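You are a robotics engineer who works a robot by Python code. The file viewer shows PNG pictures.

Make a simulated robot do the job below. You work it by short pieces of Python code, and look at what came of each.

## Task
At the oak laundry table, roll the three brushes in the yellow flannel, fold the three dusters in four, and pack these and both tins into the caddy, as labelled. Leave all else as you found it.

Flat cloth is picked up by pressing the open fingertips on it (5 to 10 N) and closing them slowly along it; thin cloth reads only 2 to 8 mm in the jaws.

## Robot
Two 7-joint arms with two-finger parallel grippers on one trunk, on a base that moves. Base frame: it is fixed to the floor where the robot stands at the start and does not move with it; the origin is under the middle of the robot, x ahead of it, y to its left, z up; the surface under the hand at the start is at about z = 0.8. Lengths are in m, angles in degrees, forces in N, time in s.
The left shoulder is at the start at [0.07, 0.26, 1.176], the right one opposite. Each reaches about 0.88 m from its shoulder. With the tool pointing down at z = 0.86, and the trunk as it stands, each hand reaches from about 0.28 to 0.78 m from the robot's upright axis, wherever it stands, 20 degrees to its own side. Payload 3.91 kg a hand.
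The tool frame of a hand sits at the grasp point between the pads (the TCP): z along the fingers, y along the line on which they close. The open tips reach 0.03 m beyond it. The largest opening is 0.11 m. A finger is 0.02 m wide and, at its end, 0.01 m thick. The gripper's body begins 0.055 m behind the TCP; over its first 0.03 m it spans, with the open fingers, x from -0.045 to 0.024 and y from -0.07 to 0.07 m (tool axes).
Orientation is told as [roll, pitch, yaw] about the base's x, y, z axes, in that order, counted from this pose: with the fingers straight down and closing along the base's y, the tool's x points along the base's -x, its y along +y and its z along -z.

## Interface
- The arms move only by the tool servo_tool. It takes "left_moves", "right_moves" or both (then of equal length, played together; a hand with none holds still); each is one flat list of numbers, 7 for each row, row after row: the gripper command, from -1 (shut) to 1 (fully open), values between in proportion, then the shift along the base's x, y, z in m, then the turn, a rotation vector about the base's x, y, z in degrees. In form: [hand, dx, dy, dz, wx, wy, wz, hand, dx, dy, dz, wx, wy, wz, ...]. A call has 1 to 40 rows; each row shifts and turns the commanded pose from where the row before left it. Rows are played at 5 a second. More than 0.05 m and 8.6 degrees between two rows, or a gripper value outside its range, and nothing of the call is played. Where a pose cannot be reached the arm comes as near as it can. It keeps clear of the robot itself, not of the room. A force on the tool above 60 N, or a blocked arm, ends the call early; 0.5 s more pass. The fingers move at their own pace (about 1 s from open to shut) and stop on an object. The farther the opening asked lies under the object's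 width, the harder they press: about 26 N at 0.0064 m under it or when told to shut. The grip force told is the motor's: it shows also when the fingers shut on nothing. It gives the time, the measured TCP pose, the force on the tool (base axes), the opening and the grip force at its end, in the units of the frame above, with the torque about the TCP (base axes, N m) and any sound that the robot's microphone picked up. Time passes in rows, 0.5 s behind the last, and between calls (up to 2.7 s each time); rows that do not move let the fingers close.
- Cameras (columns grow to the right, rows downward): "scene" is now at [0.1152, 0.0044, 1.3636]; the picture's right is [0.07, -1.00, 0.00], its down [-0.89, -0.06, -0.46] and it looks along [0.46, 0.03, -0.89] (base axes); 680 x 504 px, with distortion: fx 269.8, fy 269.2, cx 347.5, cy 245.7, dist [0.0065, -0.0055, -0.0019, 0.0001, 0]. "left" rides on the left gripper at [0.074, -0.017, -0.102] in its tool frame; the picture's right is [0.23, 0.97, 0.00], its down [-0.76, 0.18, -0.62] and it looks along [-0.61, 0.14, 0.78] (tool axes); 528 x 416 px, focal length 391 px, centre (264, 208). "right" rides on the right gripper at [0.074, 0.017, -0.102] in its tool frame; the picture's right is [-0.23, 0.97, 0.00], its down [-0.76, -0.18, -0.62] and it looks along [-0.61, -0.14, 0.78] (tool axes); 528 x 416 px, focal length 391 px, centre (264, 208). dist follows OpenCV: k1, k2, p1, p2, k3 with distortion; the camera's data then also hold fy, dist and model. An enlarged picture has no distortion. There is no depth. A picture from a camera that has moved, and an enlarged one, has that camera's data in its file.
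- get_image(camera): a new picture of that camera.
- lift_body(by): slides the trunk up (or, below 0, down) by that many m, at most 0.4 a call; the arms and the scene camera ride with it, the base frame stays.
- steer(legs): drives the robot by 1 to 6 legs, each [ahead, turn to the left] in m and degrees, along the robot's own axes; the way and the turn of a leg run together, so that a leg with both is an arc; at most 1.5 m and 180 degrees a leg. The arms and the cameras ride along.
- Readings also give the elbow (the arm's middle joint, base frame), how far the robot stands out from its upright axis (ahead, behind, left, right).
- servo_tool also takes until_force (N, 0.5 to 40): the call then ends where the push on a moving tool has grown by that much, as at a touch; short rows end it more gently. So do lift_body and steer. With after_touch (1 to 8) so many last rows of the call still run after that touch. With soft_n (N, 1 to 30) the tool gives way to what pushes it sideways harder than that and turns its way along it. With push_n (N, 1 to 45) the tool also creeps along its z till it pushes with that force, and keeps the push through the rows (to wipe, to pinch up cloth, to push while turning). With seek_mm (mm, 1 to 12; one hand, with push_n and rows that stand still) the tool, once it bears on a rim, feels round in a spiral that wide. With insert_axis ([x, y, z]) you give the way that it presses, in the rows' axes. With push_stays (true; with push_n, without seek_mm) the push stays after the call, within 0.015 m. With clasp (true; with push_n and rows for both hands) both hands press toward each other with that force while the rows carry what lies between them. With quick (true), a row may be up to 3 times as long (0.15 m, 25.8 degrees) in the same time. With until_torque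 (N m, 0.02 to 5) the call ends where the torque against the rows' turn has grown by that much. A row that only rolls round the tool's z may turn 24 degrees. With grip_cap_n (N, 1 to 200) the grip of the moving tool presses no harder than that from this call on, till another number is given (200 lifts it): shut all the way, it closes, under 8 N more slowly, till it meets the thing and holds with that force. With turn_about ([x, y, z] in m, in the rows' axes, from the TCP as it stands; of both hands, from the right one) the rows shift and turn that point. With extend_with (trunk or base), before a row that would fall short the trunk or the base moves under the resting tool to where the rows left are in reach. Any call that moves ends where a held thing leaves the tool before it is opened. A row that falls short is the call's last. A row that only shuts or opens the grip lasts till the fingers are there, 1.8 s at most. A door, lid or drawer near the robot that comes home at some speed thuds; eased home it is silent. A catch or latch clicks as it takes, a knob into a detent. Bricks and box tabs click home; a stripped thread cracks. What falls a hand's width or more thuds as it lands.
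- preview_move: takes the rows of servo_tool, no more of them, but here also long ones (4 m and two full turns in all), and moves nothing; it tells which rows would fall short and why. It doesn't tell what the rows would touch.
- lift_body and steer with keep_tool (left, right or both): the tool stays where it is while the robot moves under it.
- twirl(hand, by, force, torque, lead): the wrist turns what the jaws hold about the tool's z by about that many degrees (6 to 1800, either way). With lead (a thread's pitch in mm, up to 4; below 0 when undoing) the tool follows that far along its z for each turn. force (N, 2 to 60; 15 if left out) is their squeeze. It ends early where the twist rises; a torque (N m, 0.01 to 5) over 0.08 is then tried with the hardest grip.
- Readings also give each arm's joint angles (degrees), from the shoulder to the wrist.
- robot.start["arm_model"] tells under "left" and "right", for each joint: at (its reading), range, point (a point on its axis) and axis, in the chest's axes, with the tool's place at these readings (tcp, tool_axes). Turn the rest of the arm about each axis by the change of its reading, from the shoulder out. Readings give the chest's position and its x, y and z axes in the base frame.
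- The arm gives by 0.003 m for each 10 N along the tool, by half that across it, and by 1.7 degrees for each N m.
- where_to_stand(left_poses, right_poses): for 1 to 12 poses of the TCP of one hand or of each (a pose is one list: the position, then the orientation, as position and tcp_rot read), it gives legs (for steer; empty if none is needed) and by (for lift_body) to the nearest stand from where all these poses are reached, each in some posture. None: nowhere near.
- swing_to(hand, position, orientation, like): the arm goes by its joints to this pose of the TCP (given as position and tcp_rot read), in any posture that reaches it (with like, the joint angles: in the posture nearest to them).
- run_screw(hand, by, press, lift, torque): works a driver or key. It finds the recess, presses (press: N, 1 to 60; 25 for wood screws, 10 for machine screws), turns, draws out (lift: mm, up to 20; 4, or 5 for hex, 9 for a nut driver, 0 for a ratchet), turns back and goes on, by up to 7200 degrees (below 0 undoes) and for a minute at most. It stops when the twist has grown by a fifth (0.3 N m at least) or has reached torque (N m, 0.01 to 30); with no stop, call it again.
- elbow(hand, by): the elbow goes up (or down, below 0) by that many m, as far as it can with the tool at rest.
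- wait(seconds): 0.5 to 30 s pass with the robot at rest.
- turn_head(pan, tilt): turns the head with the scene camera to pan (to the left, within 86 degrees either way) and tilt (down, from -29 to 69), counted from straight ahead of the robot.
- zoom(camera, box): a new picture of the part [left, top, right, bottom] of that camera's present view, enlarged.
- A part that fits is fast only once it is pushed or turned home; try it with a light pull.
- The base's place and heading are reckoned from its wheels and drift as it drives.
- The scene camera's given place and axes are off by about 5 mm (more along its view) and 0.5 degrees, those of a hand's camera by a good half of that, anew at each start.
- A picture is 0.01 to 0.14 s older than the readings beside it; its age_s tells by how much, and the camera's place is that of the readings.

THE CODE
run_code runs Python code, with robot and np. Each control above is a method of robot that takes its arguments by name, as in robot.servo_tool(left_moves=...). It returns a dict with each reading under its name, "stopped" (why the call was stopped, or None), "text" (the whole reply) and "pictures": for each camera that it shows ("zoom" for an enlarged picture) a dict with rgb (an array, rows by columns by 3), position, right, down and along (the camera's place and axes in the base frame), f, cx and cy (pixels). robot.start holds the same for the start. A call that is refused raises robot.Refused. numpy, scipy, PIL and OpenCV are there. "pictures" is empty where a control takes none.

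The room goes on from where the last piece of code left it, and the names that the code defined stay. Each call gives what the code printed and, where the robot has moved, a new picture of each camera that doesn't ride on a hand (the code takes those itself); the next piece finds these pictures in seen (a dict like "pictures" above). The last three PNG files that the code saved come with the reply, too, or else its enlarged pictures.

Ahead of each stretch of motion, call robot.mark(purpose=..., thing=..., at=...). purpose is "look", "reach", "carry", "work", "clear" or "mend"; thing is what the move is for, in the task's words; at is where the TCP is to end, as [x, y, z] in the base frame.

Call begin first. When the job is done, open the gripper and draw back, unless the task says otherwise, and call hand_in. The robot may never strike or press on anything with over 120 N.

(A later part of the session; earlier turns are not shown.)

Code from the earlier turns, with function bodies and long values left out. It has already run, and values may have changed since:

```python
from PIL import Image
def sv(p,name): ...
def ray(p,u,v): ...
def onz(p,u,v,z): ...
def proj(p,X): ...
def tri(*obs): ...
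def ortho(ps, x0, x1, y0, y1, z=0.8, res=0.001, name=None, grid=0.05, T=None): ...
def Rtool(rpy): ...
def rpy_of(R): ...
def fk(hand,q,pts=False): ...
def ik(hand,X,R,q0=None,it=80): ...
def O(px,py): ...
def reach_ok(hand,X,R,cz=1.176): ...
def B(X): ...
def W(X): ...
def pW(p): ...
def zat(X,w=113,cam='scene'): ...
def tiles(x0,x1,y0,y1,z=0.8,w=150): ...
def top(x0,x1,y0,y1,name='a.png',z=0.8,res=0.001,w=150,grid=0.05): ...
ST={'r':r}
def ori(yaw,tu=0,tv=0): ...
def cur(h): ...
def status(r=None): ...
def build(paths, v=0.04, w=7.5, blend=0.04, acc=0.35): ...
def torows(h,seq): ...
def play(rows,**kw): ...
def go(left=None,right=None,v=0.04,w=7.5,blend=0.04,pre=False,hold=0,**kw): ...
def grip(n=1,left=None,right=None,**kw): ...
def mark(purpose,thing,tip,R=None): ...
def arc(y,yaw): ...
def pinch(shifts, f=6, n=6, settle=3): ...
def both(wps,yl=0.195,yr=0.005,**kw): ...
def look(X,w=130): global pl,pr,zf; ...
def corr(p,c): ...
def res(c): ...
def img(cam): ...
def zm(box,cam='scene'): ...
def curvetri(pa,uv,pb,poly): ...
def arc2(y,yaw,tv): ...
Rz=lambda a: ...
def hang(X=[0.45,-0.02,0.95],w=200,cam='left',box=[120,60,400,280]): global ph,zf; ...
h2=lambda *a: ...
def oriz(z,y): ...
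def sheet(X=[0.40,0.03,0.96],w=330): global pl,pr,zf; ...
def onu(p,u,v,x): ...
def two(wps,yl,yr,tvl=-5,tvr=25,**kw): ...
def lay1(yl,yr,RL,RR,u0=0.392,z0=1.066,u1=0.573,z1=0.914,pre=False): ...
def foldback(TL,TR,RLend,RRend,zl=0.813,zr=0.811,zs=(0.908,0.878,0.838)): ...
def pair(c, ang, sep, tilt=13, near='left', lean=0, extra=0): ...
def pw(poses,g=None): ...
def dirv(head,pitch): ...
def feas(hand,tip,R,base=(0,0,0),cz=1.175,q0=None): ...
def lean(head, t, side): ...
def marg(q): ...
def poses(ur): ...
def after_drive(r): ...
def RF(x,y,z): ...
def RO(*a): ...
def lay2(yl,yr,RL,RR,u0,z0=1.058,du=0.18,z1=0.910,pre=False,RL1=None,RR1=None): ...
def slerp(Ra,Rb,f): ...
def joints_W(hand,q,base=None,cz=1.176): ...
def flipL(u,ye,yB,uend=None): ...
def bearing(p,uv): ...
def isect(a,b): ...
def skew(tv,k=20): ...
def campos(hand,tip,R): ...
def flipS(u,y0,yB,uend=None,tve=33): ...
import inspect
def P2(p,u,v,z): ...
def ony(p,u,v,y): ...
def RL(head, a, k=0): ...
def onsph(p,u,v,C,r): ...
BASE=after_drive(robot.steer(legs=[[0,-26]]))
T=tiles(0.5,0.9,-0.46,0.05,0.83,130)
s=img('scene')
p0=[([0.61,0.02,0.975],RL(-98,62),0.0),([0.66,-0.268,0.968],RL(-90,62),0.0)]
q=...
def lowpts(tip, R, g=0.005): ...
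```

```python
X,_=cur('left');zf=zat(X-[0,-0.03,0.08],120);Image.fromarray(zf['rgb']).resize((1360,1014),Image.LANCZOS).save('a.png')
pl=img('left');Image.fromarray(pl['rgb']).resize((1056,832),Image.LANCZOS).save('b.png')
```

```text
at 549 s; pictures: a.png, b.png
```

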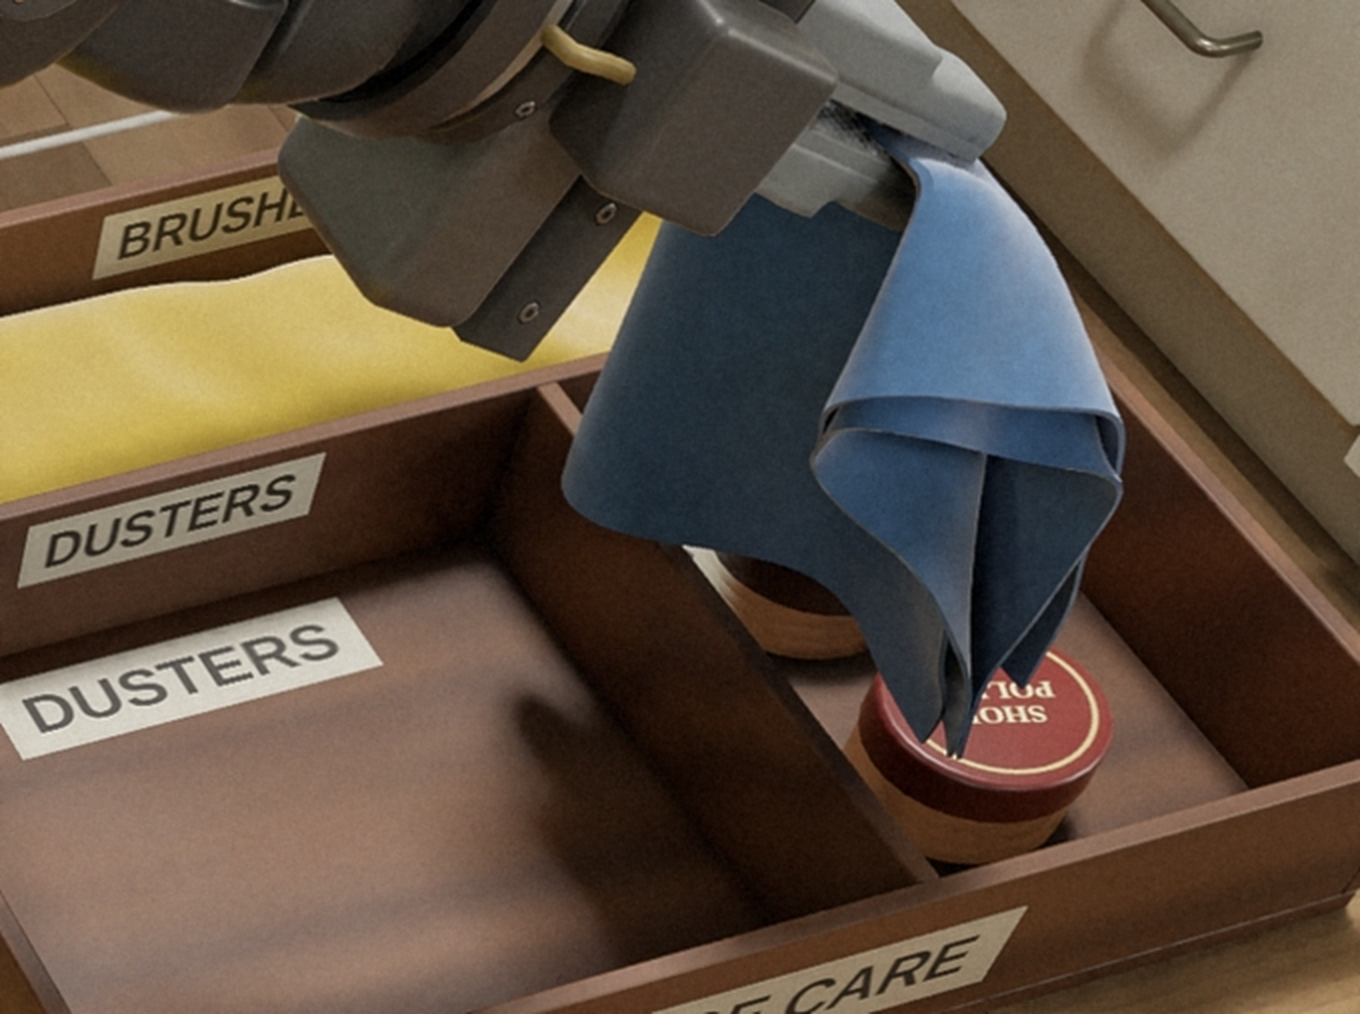

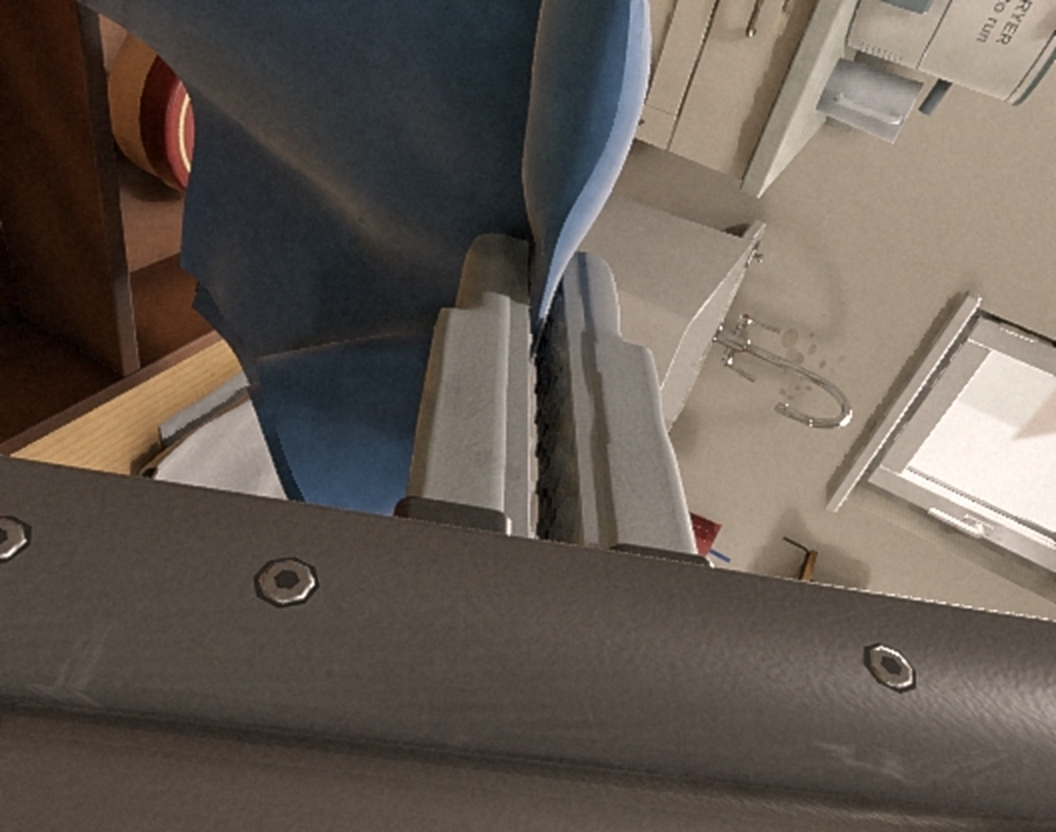

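```python
print(tri((zf,925/2,742/2),(pl,181/2,262/2)),tri((zf,957/2,757/2),(pl,193/2,307/2)))
print('far lobe',[[(X+d).round(3) for d in onsph(zf,565,490,X,r)] for r in(0.115,0.122)])
poly=np.array([(565,490),(580,515),(620,532),(680,545),(760,558),(820,585),(860,640),(895,700),(925,742)])/2
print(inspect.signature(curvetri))
for uv in((75,3),(130,30),(170,62),(193,110),(185,200)):
    print(uv,curvetri(pl,np.array(uv)/2,zf,poly))
```

```text
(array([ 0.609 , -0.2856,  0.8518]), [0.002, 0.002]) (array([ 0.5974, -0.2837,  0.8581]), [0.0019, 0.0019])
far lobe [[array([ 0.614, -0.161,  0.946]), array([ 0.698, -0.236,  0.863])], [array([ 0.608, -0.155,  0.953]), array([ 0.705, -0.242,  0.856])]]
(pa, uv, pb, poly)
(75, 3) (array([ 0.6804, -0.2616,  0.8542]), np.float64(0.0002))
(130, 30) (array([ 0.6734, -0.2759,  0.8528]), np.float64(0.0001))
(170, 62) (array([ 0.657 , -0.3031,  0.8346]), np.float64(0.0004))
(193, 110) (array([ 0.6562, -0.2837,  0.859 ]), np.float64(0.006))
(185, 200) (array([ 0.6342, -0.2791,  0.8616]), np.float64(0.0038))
at 549 s; pictures: none, as the robot has not moved
```

```python
for a,y,u in((78,-0.295,0.655),(84,-0.30,0.652),(72,-0.29,0.652),(84,-0.295,0.65)):
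    print(a,y,u,end=' ')
    go(left=[([u,y,0.968],RL(-90,a),0.0),([u,y+0.004,0.935],RL(-90,a),0.0),([0.657,-0.24,0.905],RL(-90,a-14),0.0)],v=0.02,pre=True)
```

```text
78 -0.295 0.655 8 rows: left hand would fall short: row 4 (row 4: joint 2 at its end (1 is at the shoulder); short by 0.008 m and 0.0 degrees; another posture of the arm reaches the last pose; with extend_with the robot looks for a place from which the rows are in reach)
84 -0.3 0.652 9 rows: left hand would fall short: row 4 (row 4: joint 2 at its end (1 is at the shoulder); short by 0.011 m and 4.0 degrees; another posture of the arm reaches the last pose; with extend_with the robot looks for a place from which the rows are in reach)
72 -0.29 0.652 7 rows: every row is in reach
84 -0.295 0.65 8 rows: left hand would fall short: row 4 (row 4: joint 2 at its end (1 is at the shoulder); short by 0.01 m and 2.0 degrees; another posture of the arm reaches the last pose; with extend_with the robot looks for a place from which the rows are in reach)
at 549 s; pictures: scene
```

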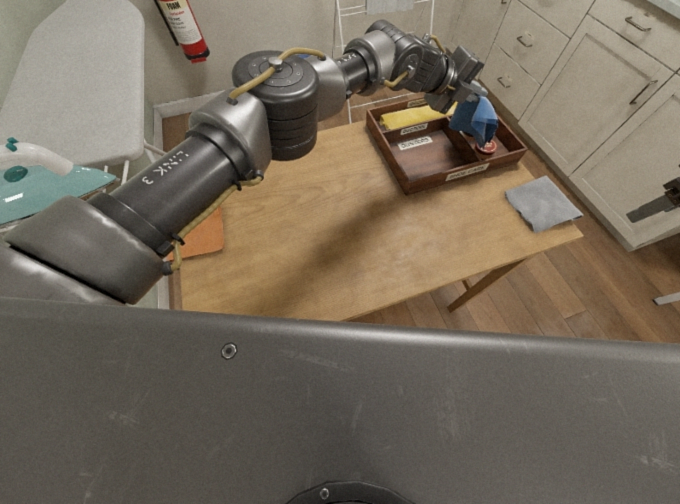

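```python
go(left=[([0.652,-0.293,0.967],RL(-90,73),0.0)],v=0.012,w=4)
status()
```

```text
t 550.5 stopped None chest z 1.1736
left tip [ 0.6512 -0.293   0.9667] rpy [  73.1    0.1 -179.8] F [ 0.2  1.7 -3.7] gap 0.0044 grip 3.1 q [78.2, -23.1, -96.7, 17.9, -8.4, 24.6, -9.7]
right tip [ 0.2903 -0.3932  0.9497] rpy [-3.6 -7.2 -0.7] F [-0.2 -0.4  1. ] gap 0.0591 grip 0.1 q [129.9, 75.2, -124.7, 114.2, -84.0, 5.0, 105.7]
  > left joints allow a turn about the tool's z of: [190.0, -190.0]
at 551 s; pictures: scene
```

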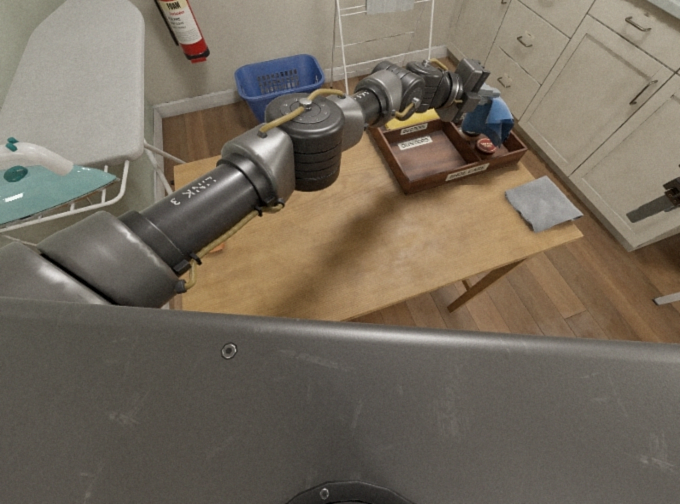

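```python
X,_=cur('left');zf=zat(X-[0,-0.03,0.08],120);Image.fromarray(zf['rgb']).resize((1360,1014),Image.LANCZOS).save('a.png')
pl=img('left');Image.fromarray(pl['rgb']).resize((1056,832),Image.LANCZOS).save('b.png')
```

```text
at 551 s; pictures: a.png, b.png
```

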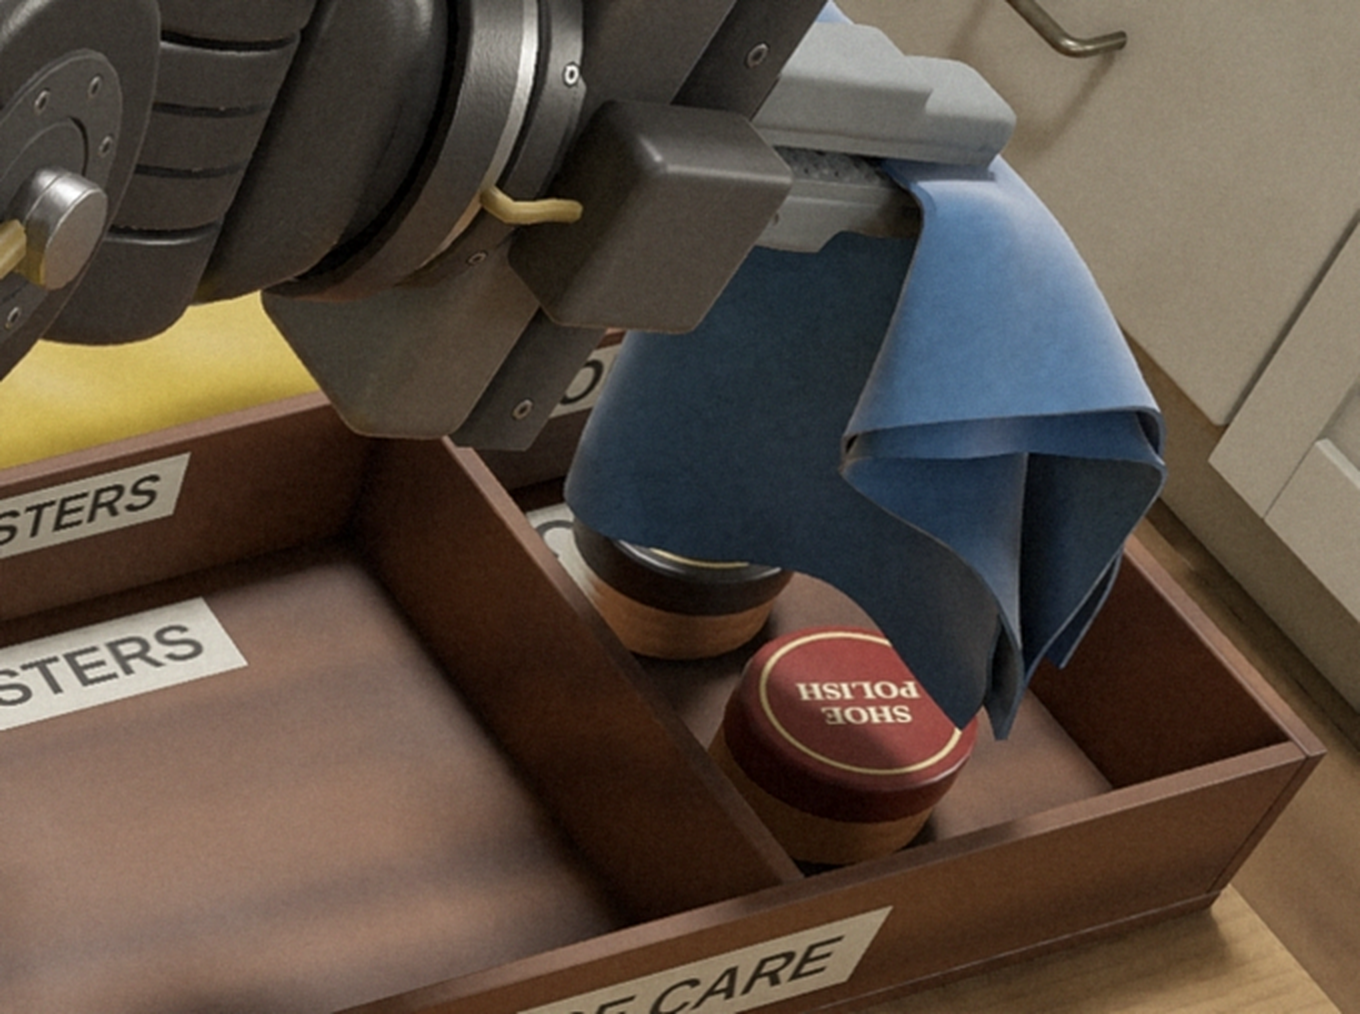

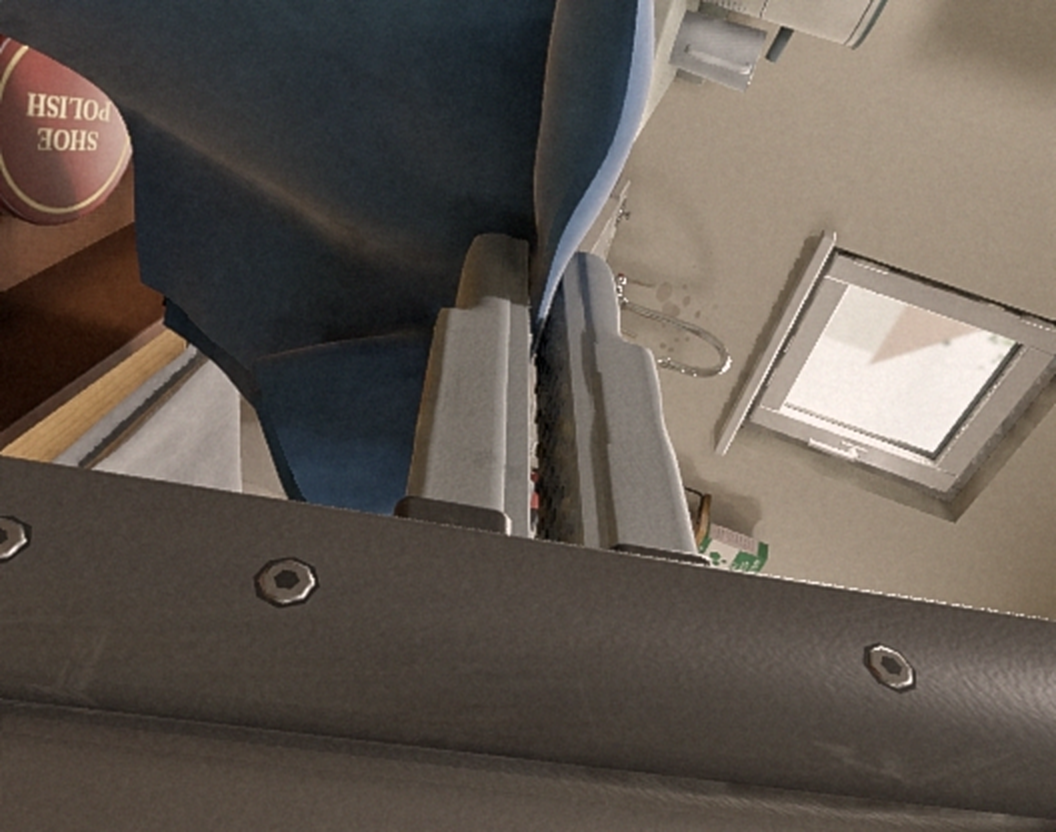

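```python
go(left=[([0.651,-0.288,0.940],RL(-90,71),0.0,0.012),([0.657,-0.24,0.910],RL(-90,60),0.0,0.016),([0.66,-0.195,0.876],RL(-90,47),0.0,0.016),([0.66,-0.16,0.849],RL(-90,40),0.0,0.014)],blend=0.012,w=6)
status()
X,_=cur('left');zf=zat([0.66,-0.19,0.84],120);Image.fromarray(zf['rgb']).resize((1360,1014),Image.LANCZOS).save('a.png')
pl=img('left');Image.fromarray(pl['rgb']).resize((1056,832),Image.LANCZOS).save('b.png')
```

```text
t 554.2 stopped None chest z 1.1753
left tip [ 0.6609 -0.16    0.8493] rpy [  40.2   -0.1 -179.9] F [-0.2  1.1 -2.4] gap 0.0044 grip 3.0 q [86.6, -9.5, -113.2, 46.5, -29.4, 15.7, 1.6]
right tip [ 0.2906 -0.3929  0.9498] rpy [-3.6 -7.2 -0.7] F [ 0.3 -0.1  0.7] gap 0.0591 grip 0.1 q [129.7, 75.2, -124.7, 114.2, -83.8, 4.8, 105.7]
  > left joints allow a turn about the tool's z of: [200.0, -250.0]
at 554 s; pictures: scene, a.png, b.png
```

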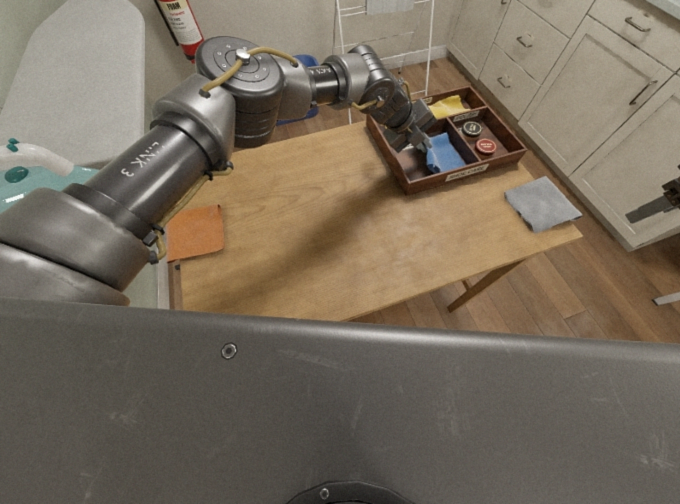

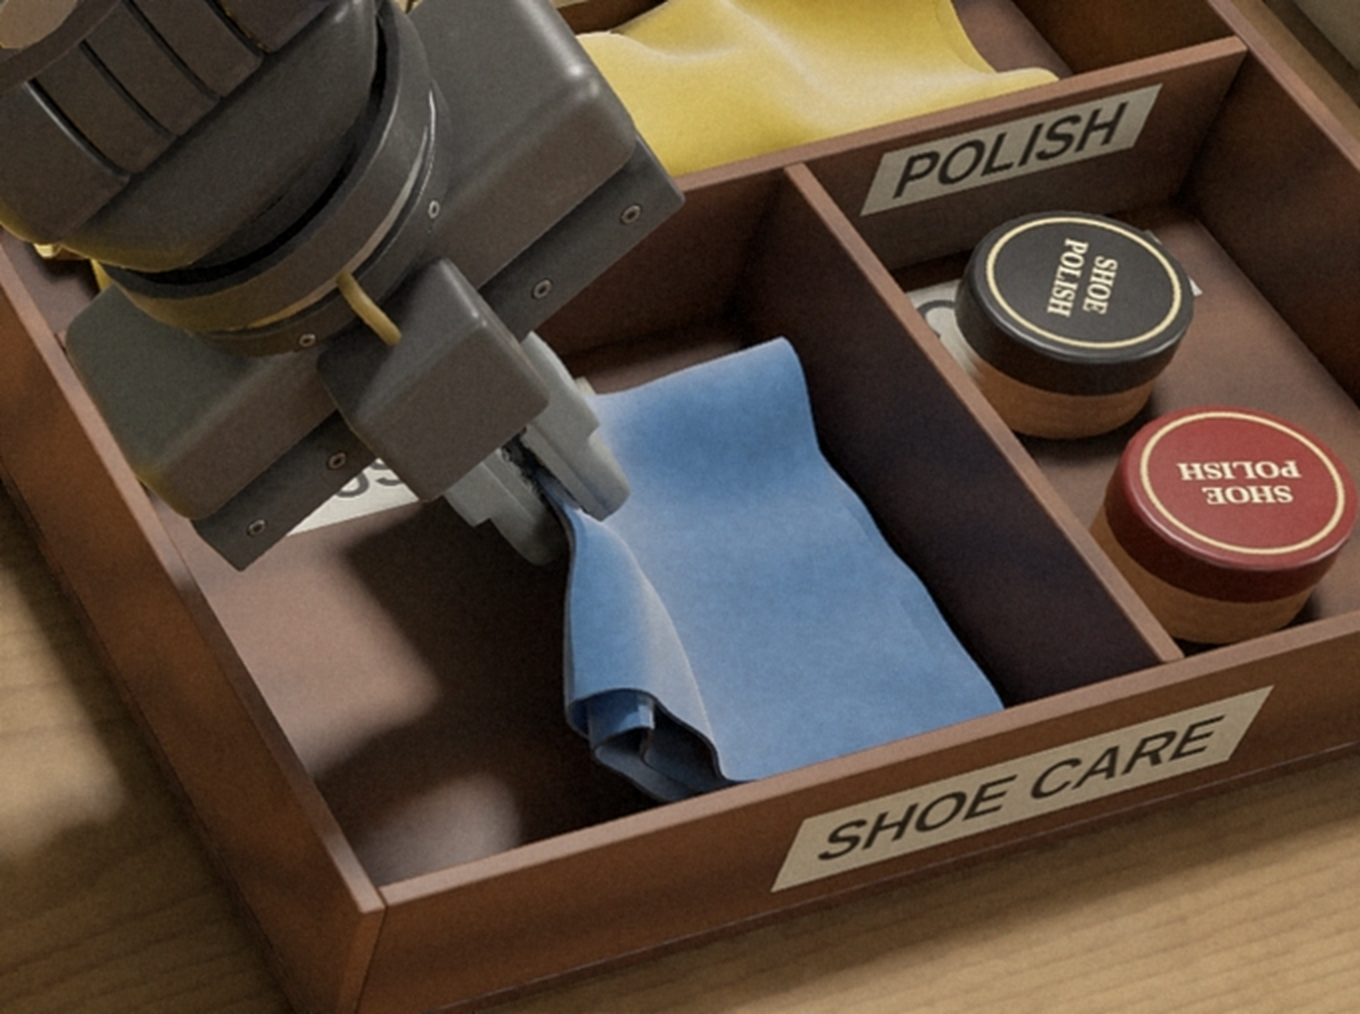

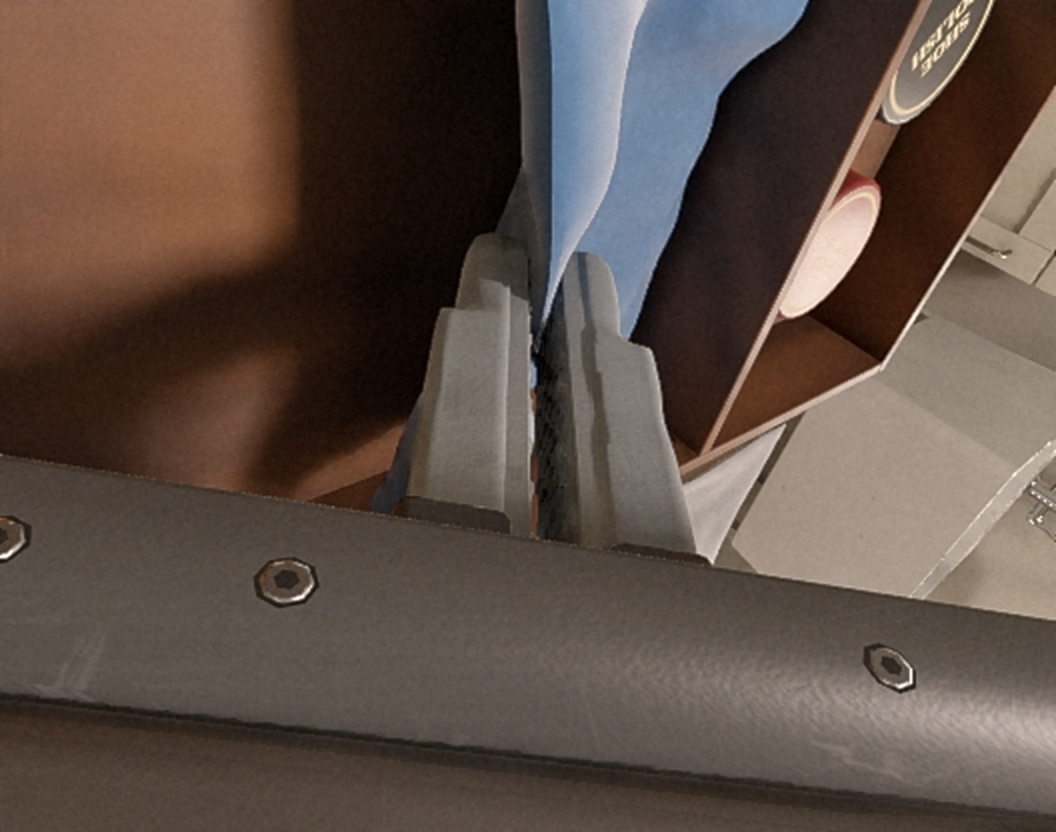

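```python
go(left=[([0.66,-0.14,0.834],RL(-90,37),0.0,0.012),([0.66,-0.128,0.820],RL(-90,36),0.0,0.008)],blend=0.008,w=6,until_force=4)
status()
X,_=cur('left');zf=zat([0.66,-0.16,0.83],120);Image.fromarray(zf['rgb']).resize((1360,1014),Image.LANCZOS).save('a.png')
pl=img('left');Image.fromarray(pl['rgb']).resize((1056,832),Image.LANCZOS).save('b.png')
```

```text
t 556.6 stopped None chest z 1.1753
left tip [ 0.6594 -0.1277  0.8201] rpy [ 35.9   0.2 179.8] F [-0.1  0.8 -1.2] gap 0.0036 grip 25.6 q [86.0, -6.9, -114.5, 51.2, -31.6, 13.4, 1.0]
right tip [ 0.2905 -0.3928  0.9499] rpy [-3.6 -7.2 -0.7] F [-0.1 -0.   1. ] gap 0.0591 grip 0.0 q [129.7, 75.2, -124.7, 114.2, -83.7, 4.8, 105.7]
  > left joints allow a turn about the tool's z of: [200.0, -250.0]
at 557 s; pictures: scene, a.png, b.png
```

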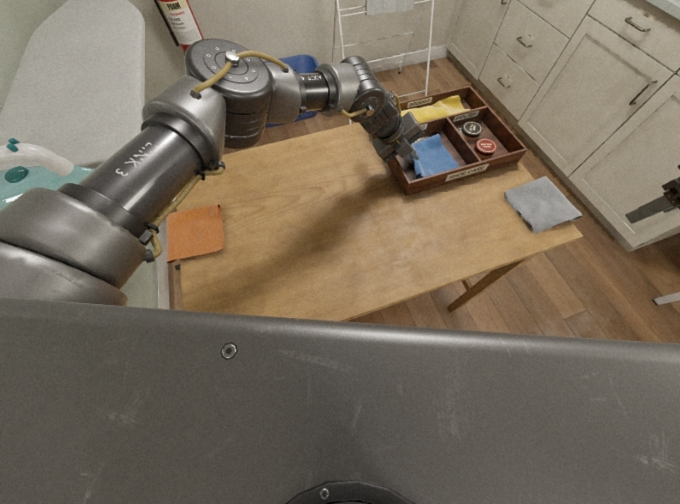

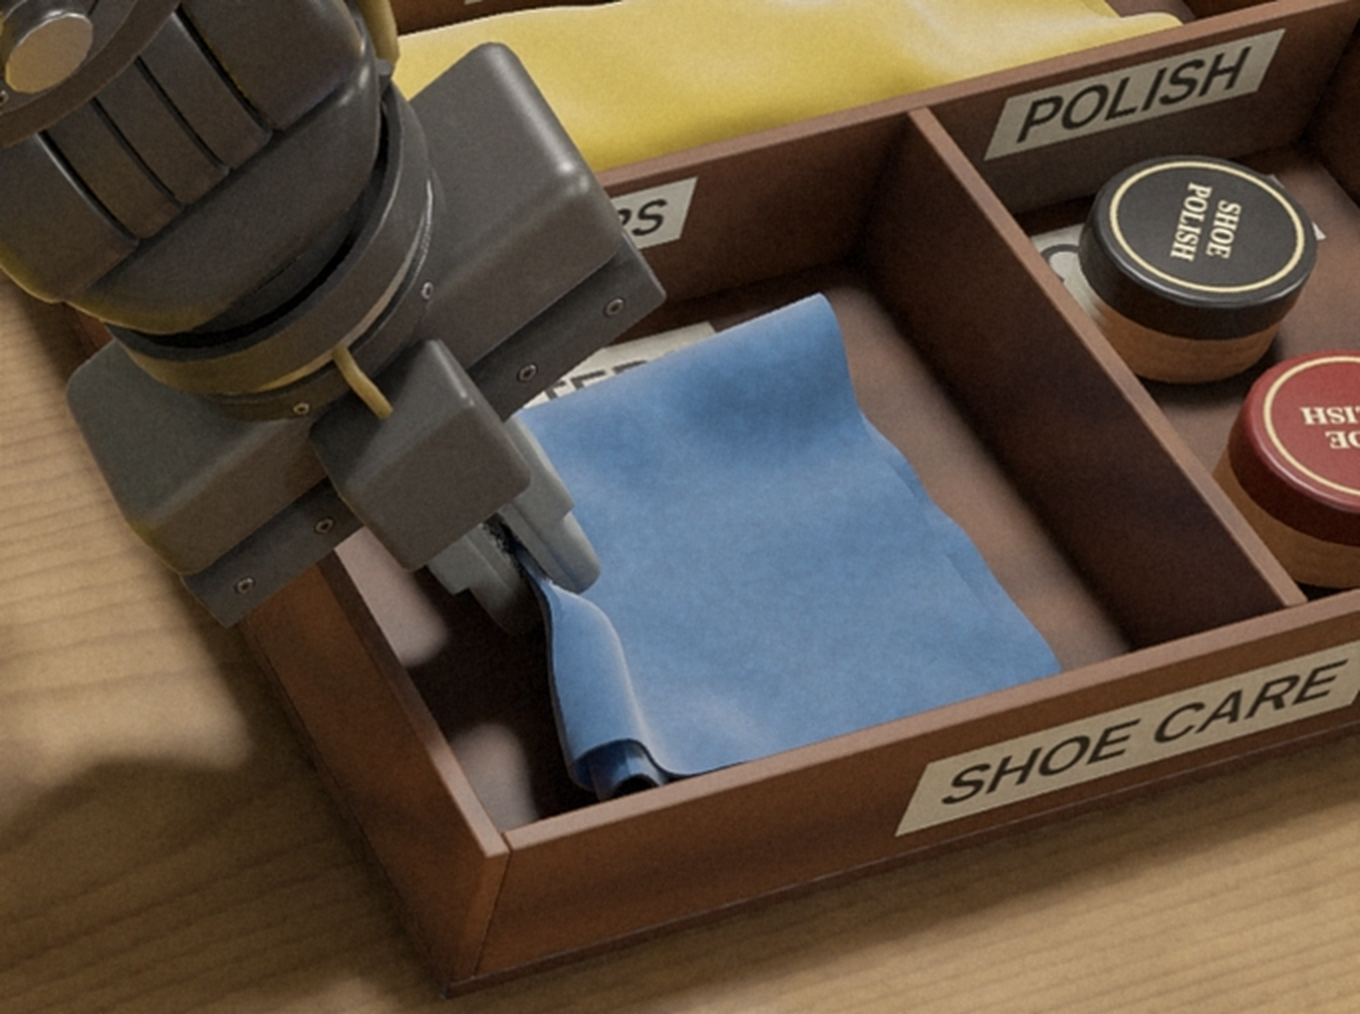

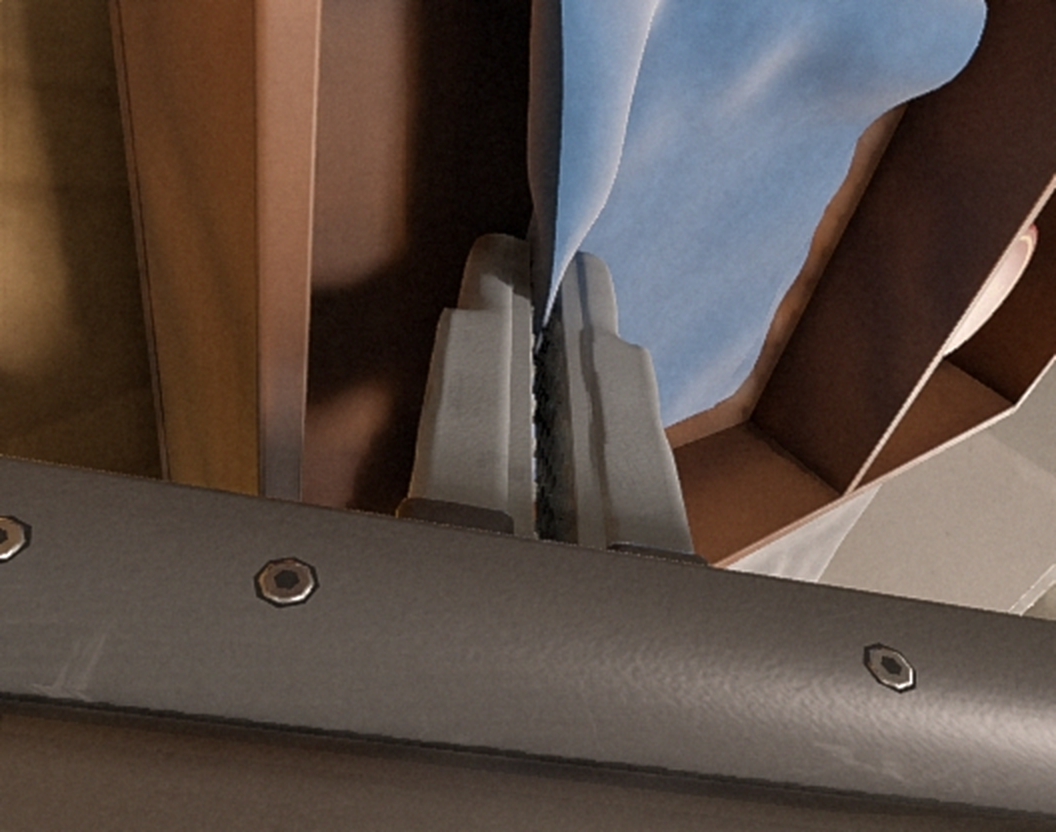

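```python
mark('clear','blue duster',[0.655,-0.06,0.92],RL(-90,38))
grip(1,left=0.015)
go(left=[([0.66,-0.107,0.842],RL(-90,36),0.015,0.008),([0.655,-0.05,0.925],RL(-90,40),0.03,0.025)],blend=0.01)
status()
zf=zat([0.66,-0.16,0.83],120);Image.fromarray(zf['rgb']).resize((1360,1014),Image.LANCZOS).save('a.png')
pl=img('left');Image.fromarray(pl['rgb']).resize((1056,832),Image.LANCZOS).save('b.png')
```

```text
t 559.7 stopped None chest z 1.1747
left tip [ 0.6544 -0.0501  0.9256] rpy [  39.8    0.  -179.7] F [-0.   1.2 -2.5] gap 0.0287 grip 0.1 q [97.2, 11.8, -108.5, 82.6, -34.1, 4.9, 8.3]
right tip [ 0.2906 -0.393   0.9497] rpy [-3.6 -7.2 -0.7] F [ 0.1 -0.2  1.1] gap 0.0591 grip 0.0 q [129.8, 75.2, -124.7, 114.2, -83.8, 4.9, 105.7]
  > left joints allow a turn about the tool's z of: [200.0, -190.0]
at 560 s; pictures: scene, a.png, b.png
```

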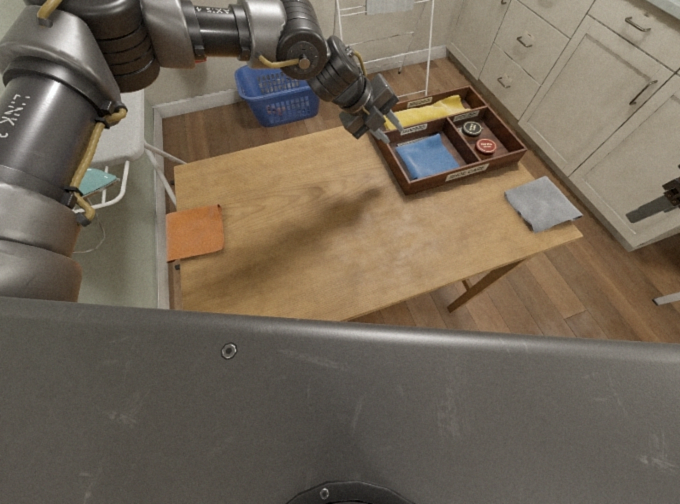

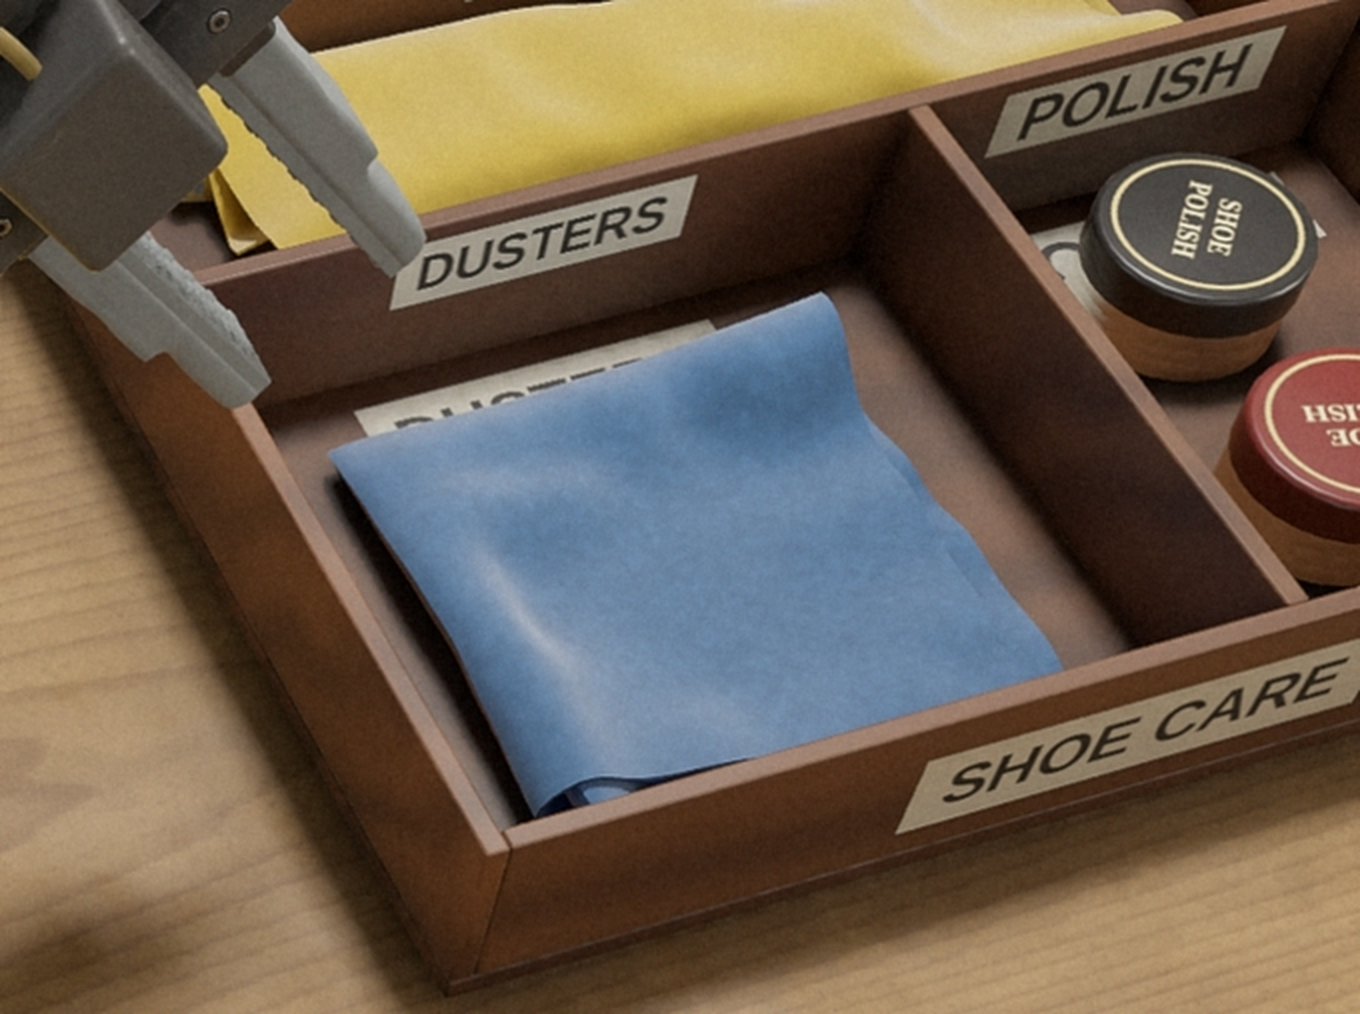

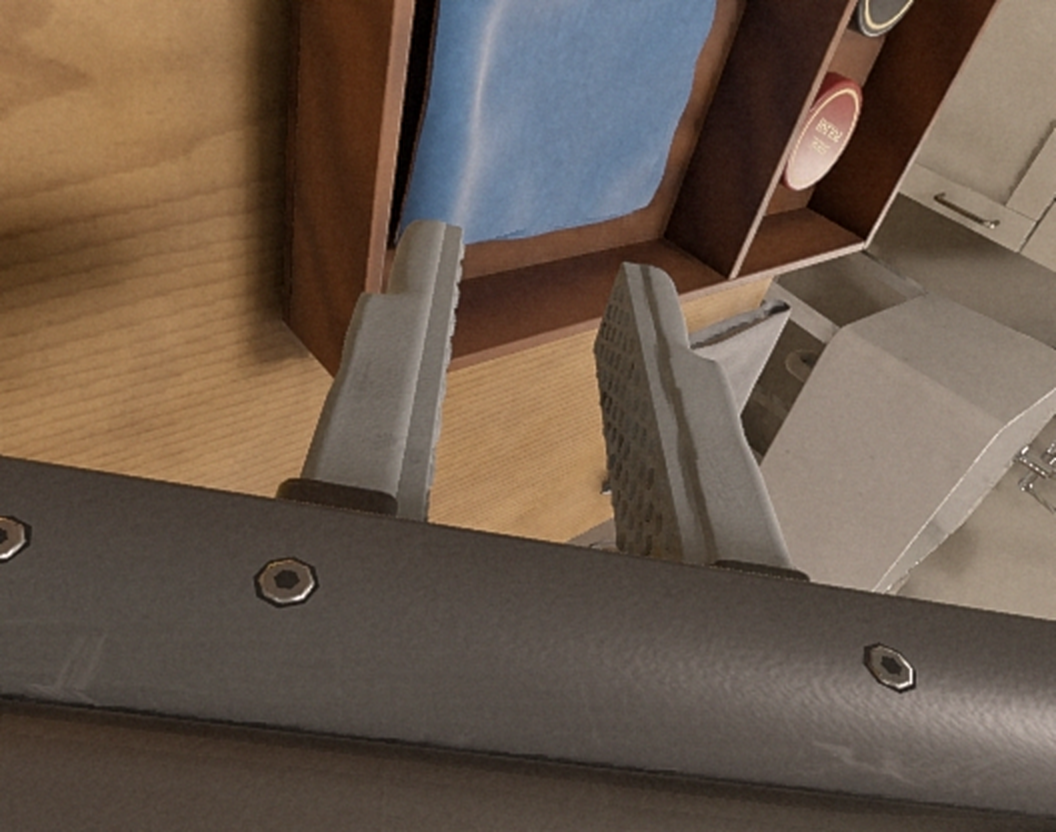

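```python
T=tiles(0.5,0.76,0.36,0.60,0.8,90)
ortho(T,0.50,0.76,0.36,0.60,z=0.80,res=0.0003,name='a.png',grid=0.02)
T=tiles(0.55,0.78,-0.3,-0.04,0.81,100)
ortho(T,0.55,0.78,-0.30,-0.04,z=0.812,res=0.0003,name='b.png',grid=0.02)
Ro=RL(-90,80,20)
pth=[([0.60,0.30,0.915],RL(-90,50,10),0.05),([0.60,0.50,0.885],RL(-90,66,18),0.05),([0.608,0.548,0.825],RL(-90,76,20),0.05),([0.610,0.545,0.802],Ro,0.05),([0.624,0.508,0.802],Ro,0.046)]
go(left=pth,pre=True)
q=ST['r']['left_joint angles']
for tip,R,_ in pth:
    q,e=feas('left',tip,R,BASE,1.176,q);print(q,e,marg(q),joints_W('left',q)[[3,5]].round(2).tolist(),campos('left',tip,R).round(2))
```

```text
19 rows: every row is in reach
[  94.   75. -115.  134.  -22.  -10.  -18.] 0.0001 10 [[0.5, 0.75, 1.17], [0.56, 0.47, 1.05]] [0.65 0.42 0.99]
[  85.  103. -126.  117.    1.   28.  -42.] 0.0 27 [[0.33, 0.83, 1.16], [0.53, 0.69, 0.97]] [0.63 0.64 0.93]
[  67.   85. -146.   94.   57.   39.  -23.] 0.0 27 [[0.43, 0.8, 1.13], [0.53, 0.75, 0.87]] [0.63 0.7  0.84]
[  52.   75. -143.   82.   78.   35.  -11.] 0.0001 6 [[0.46, 0.77, 1.09], [0.53, 0.75, 0.84]] [0.63 0.7  0.81]
[  58.   74. -145.   87.   71.   32.  -16.] 0.0001 13 [[0.47, 0.76, 1.09], [0.55, 0.71, 0.84]] [0.65 0.66 0.81]
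at 560 s; pictures: scene, a.png, b.png
```

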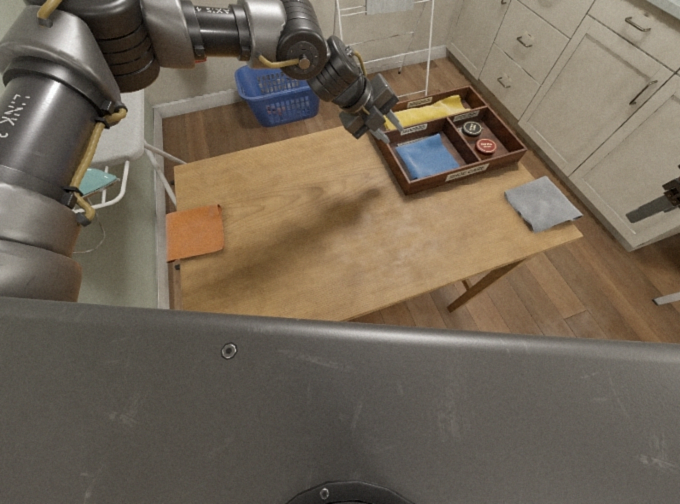

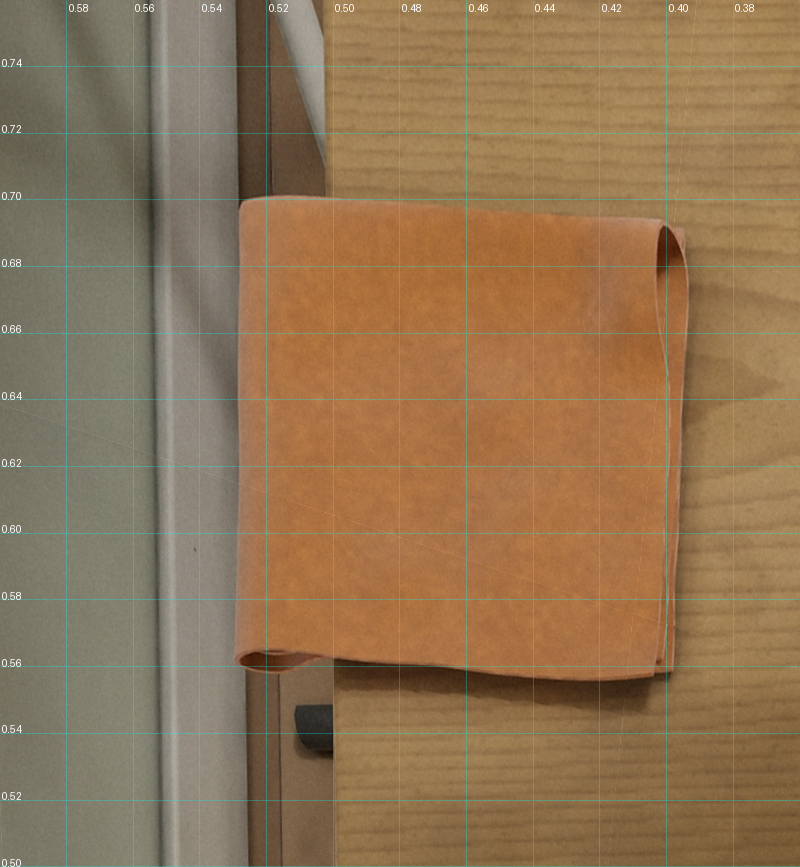

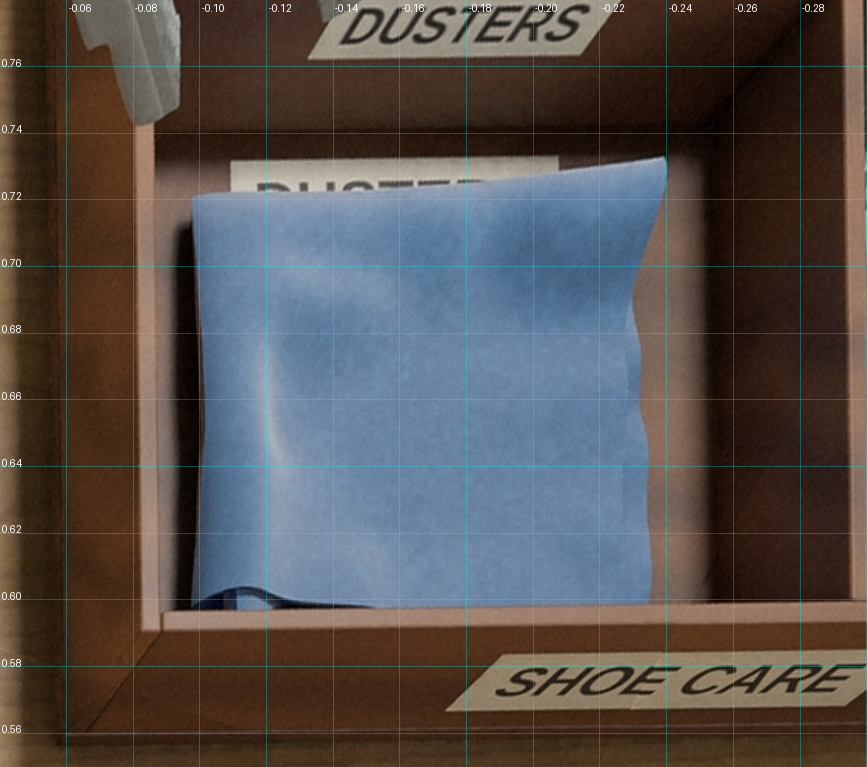

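```python
for k in(10,15,20):
    q=ST['r']['left_joint angles'];print(k)
    for tip,R in [([0.615,0.545,0.802],RL(-90,80,k)),([0.662,-0.30,0.967],RL(-90,65,k)),([0.662,-0.30,0.94],RL(-90,65,k)),([0.662,-0.14,0.835],RL(-90,38,k))]:
        q,e=feas('left',tip,R,BASE,1.176,q);print('  ',q,e,marg(q),campos('left',tip,R).round(2))
```

```text
10
   [  40.   77. -119.   75.   68.   52.   -8.] 0.0003 16 [0.66 0.69 0.81]
   [  83.  -22. -101.   28.  -14.    7.   -3.] 0.0056 1 [ 0.71 -0.16  1.01]
   [  80.  -22. -101.   27.  -13.    7.   -6.] 0.0094 1 [ 0.71 -0.16  0.98]
   [  84.   -5. -105.   58.  -36.   -6.   -1.] 0.0 18 [ 0.71 -0.04  0.94]
15
   [  42.   77. -123.   79.   69.   45.  -11.] 0.0001 15 [0.65 0.69 0.81]
   [ 81. -22. -92.  30. -17.  -3. -12.] 0.0021 1 [ 0.7  -0.16  1.01]
   [ 77. -22. -92.  29. -15.  -3. -14.] 0.0058 1 [ 0.7  -0.16  0.99]
   [ 79.  -4. -95.  60. -41. -19.  -8.] 0.0 19 [ 0.7  -0.04  0.94]
20
   [  42.   78. -126.   83.   69.   39.  -14.] 0.0 15 [0.64 0.7  0.81]
   [ 78. -22. -86.  33. -17. -13. -18.] 0.0008 1 [ 0.69 -0.16  1.01]
   [ 75. -22. -87.  32. -14. -12. -20.] 0.0044 1 [ 0.69 -0.16  0.99]
   [ 75.  -4. -88.  63. -42. -30. -12.] 0.0 19 [ 0.69 -0.03  0.94]
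at 560 s; pictures: none, as the robot has not moved
```

```python
Ro=RL(-90,80,15)
mark('reach','orange duster',[0.628,0.508,0.802],Ro)
go(left=[([0.61,0.30,0.915],RL(-90,50,8),0.05),([0.61,0.50,0.885],RL(-90,66,14),0.05),([0.618,0.55,0.828],RL(-90,77,15),0.05,0.03),([0.620,0.545,0.802],Ro,0.05,0.018)],blend=0.025,v=0.045)
status()
if not ST['r']['stopped'] and np.linalg.norm(cur('left')[0]-[0.62,0.545,0.802])<0.003:
    go(left=[([0.628,0.5078,0.8015],Ro,0.046,0.012)],until_force=4);status()
pl=img('left');Image.fromarray(pl['rgb']).resize((1056,832),Image.LANCZOS).save('b.png')
sv(zat([0.62,0.5,0.8],110),'a.png')
```

```text
t 564.1 stopped None chest z 1.176
left tip [0.6203 0.5453 0.802 ] rpy [  80.5    2.5 -165.5] F [ 0.5  1.2 -2.7] gap 0.0503 grip 0.1 q [41.0, 76.9, -121.9, 77.8, 68.7, 46.2, -9.4]
right tip [ 0.2907 -0.3924  0.95  ] rpy [-3.6 -7.2 -0.7] F [-0.1 -0.1  0.6] gap 0.0591 grip 0.0 q [129.6, 75.2, -124.8, 114.2, -83.6, 4.8, 105.7]
  > left joints allow a turn about the tool's z of: [170.0, -190.0]
t 566.2 stopped None chest z 1.176
left tip [0.6281 0.5072 0.8012] rpy [  80.2    2.8 -165. ] F [ 0.8  1.1 -2.9] gap 0.0473 grip 0.1 q [47.3, 77.0, -124.0, 85.4, 58.8, 42.1, -17.9]
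right tip [ 0.2907 -0.3925  0.95  ] rpy [-3.6 -7.2 -0.7] F [-0.4 -0.3  0.6] gap 0.0591 grip 0.0 q [129.6, 75.2, -124.8, 114.2, -83.7, 4.8, 105.7]
  > left joints allow a turn about the tool's z of: [160.0, -190.0]
at 566 s; pictures: scene, b.png, a.png
```

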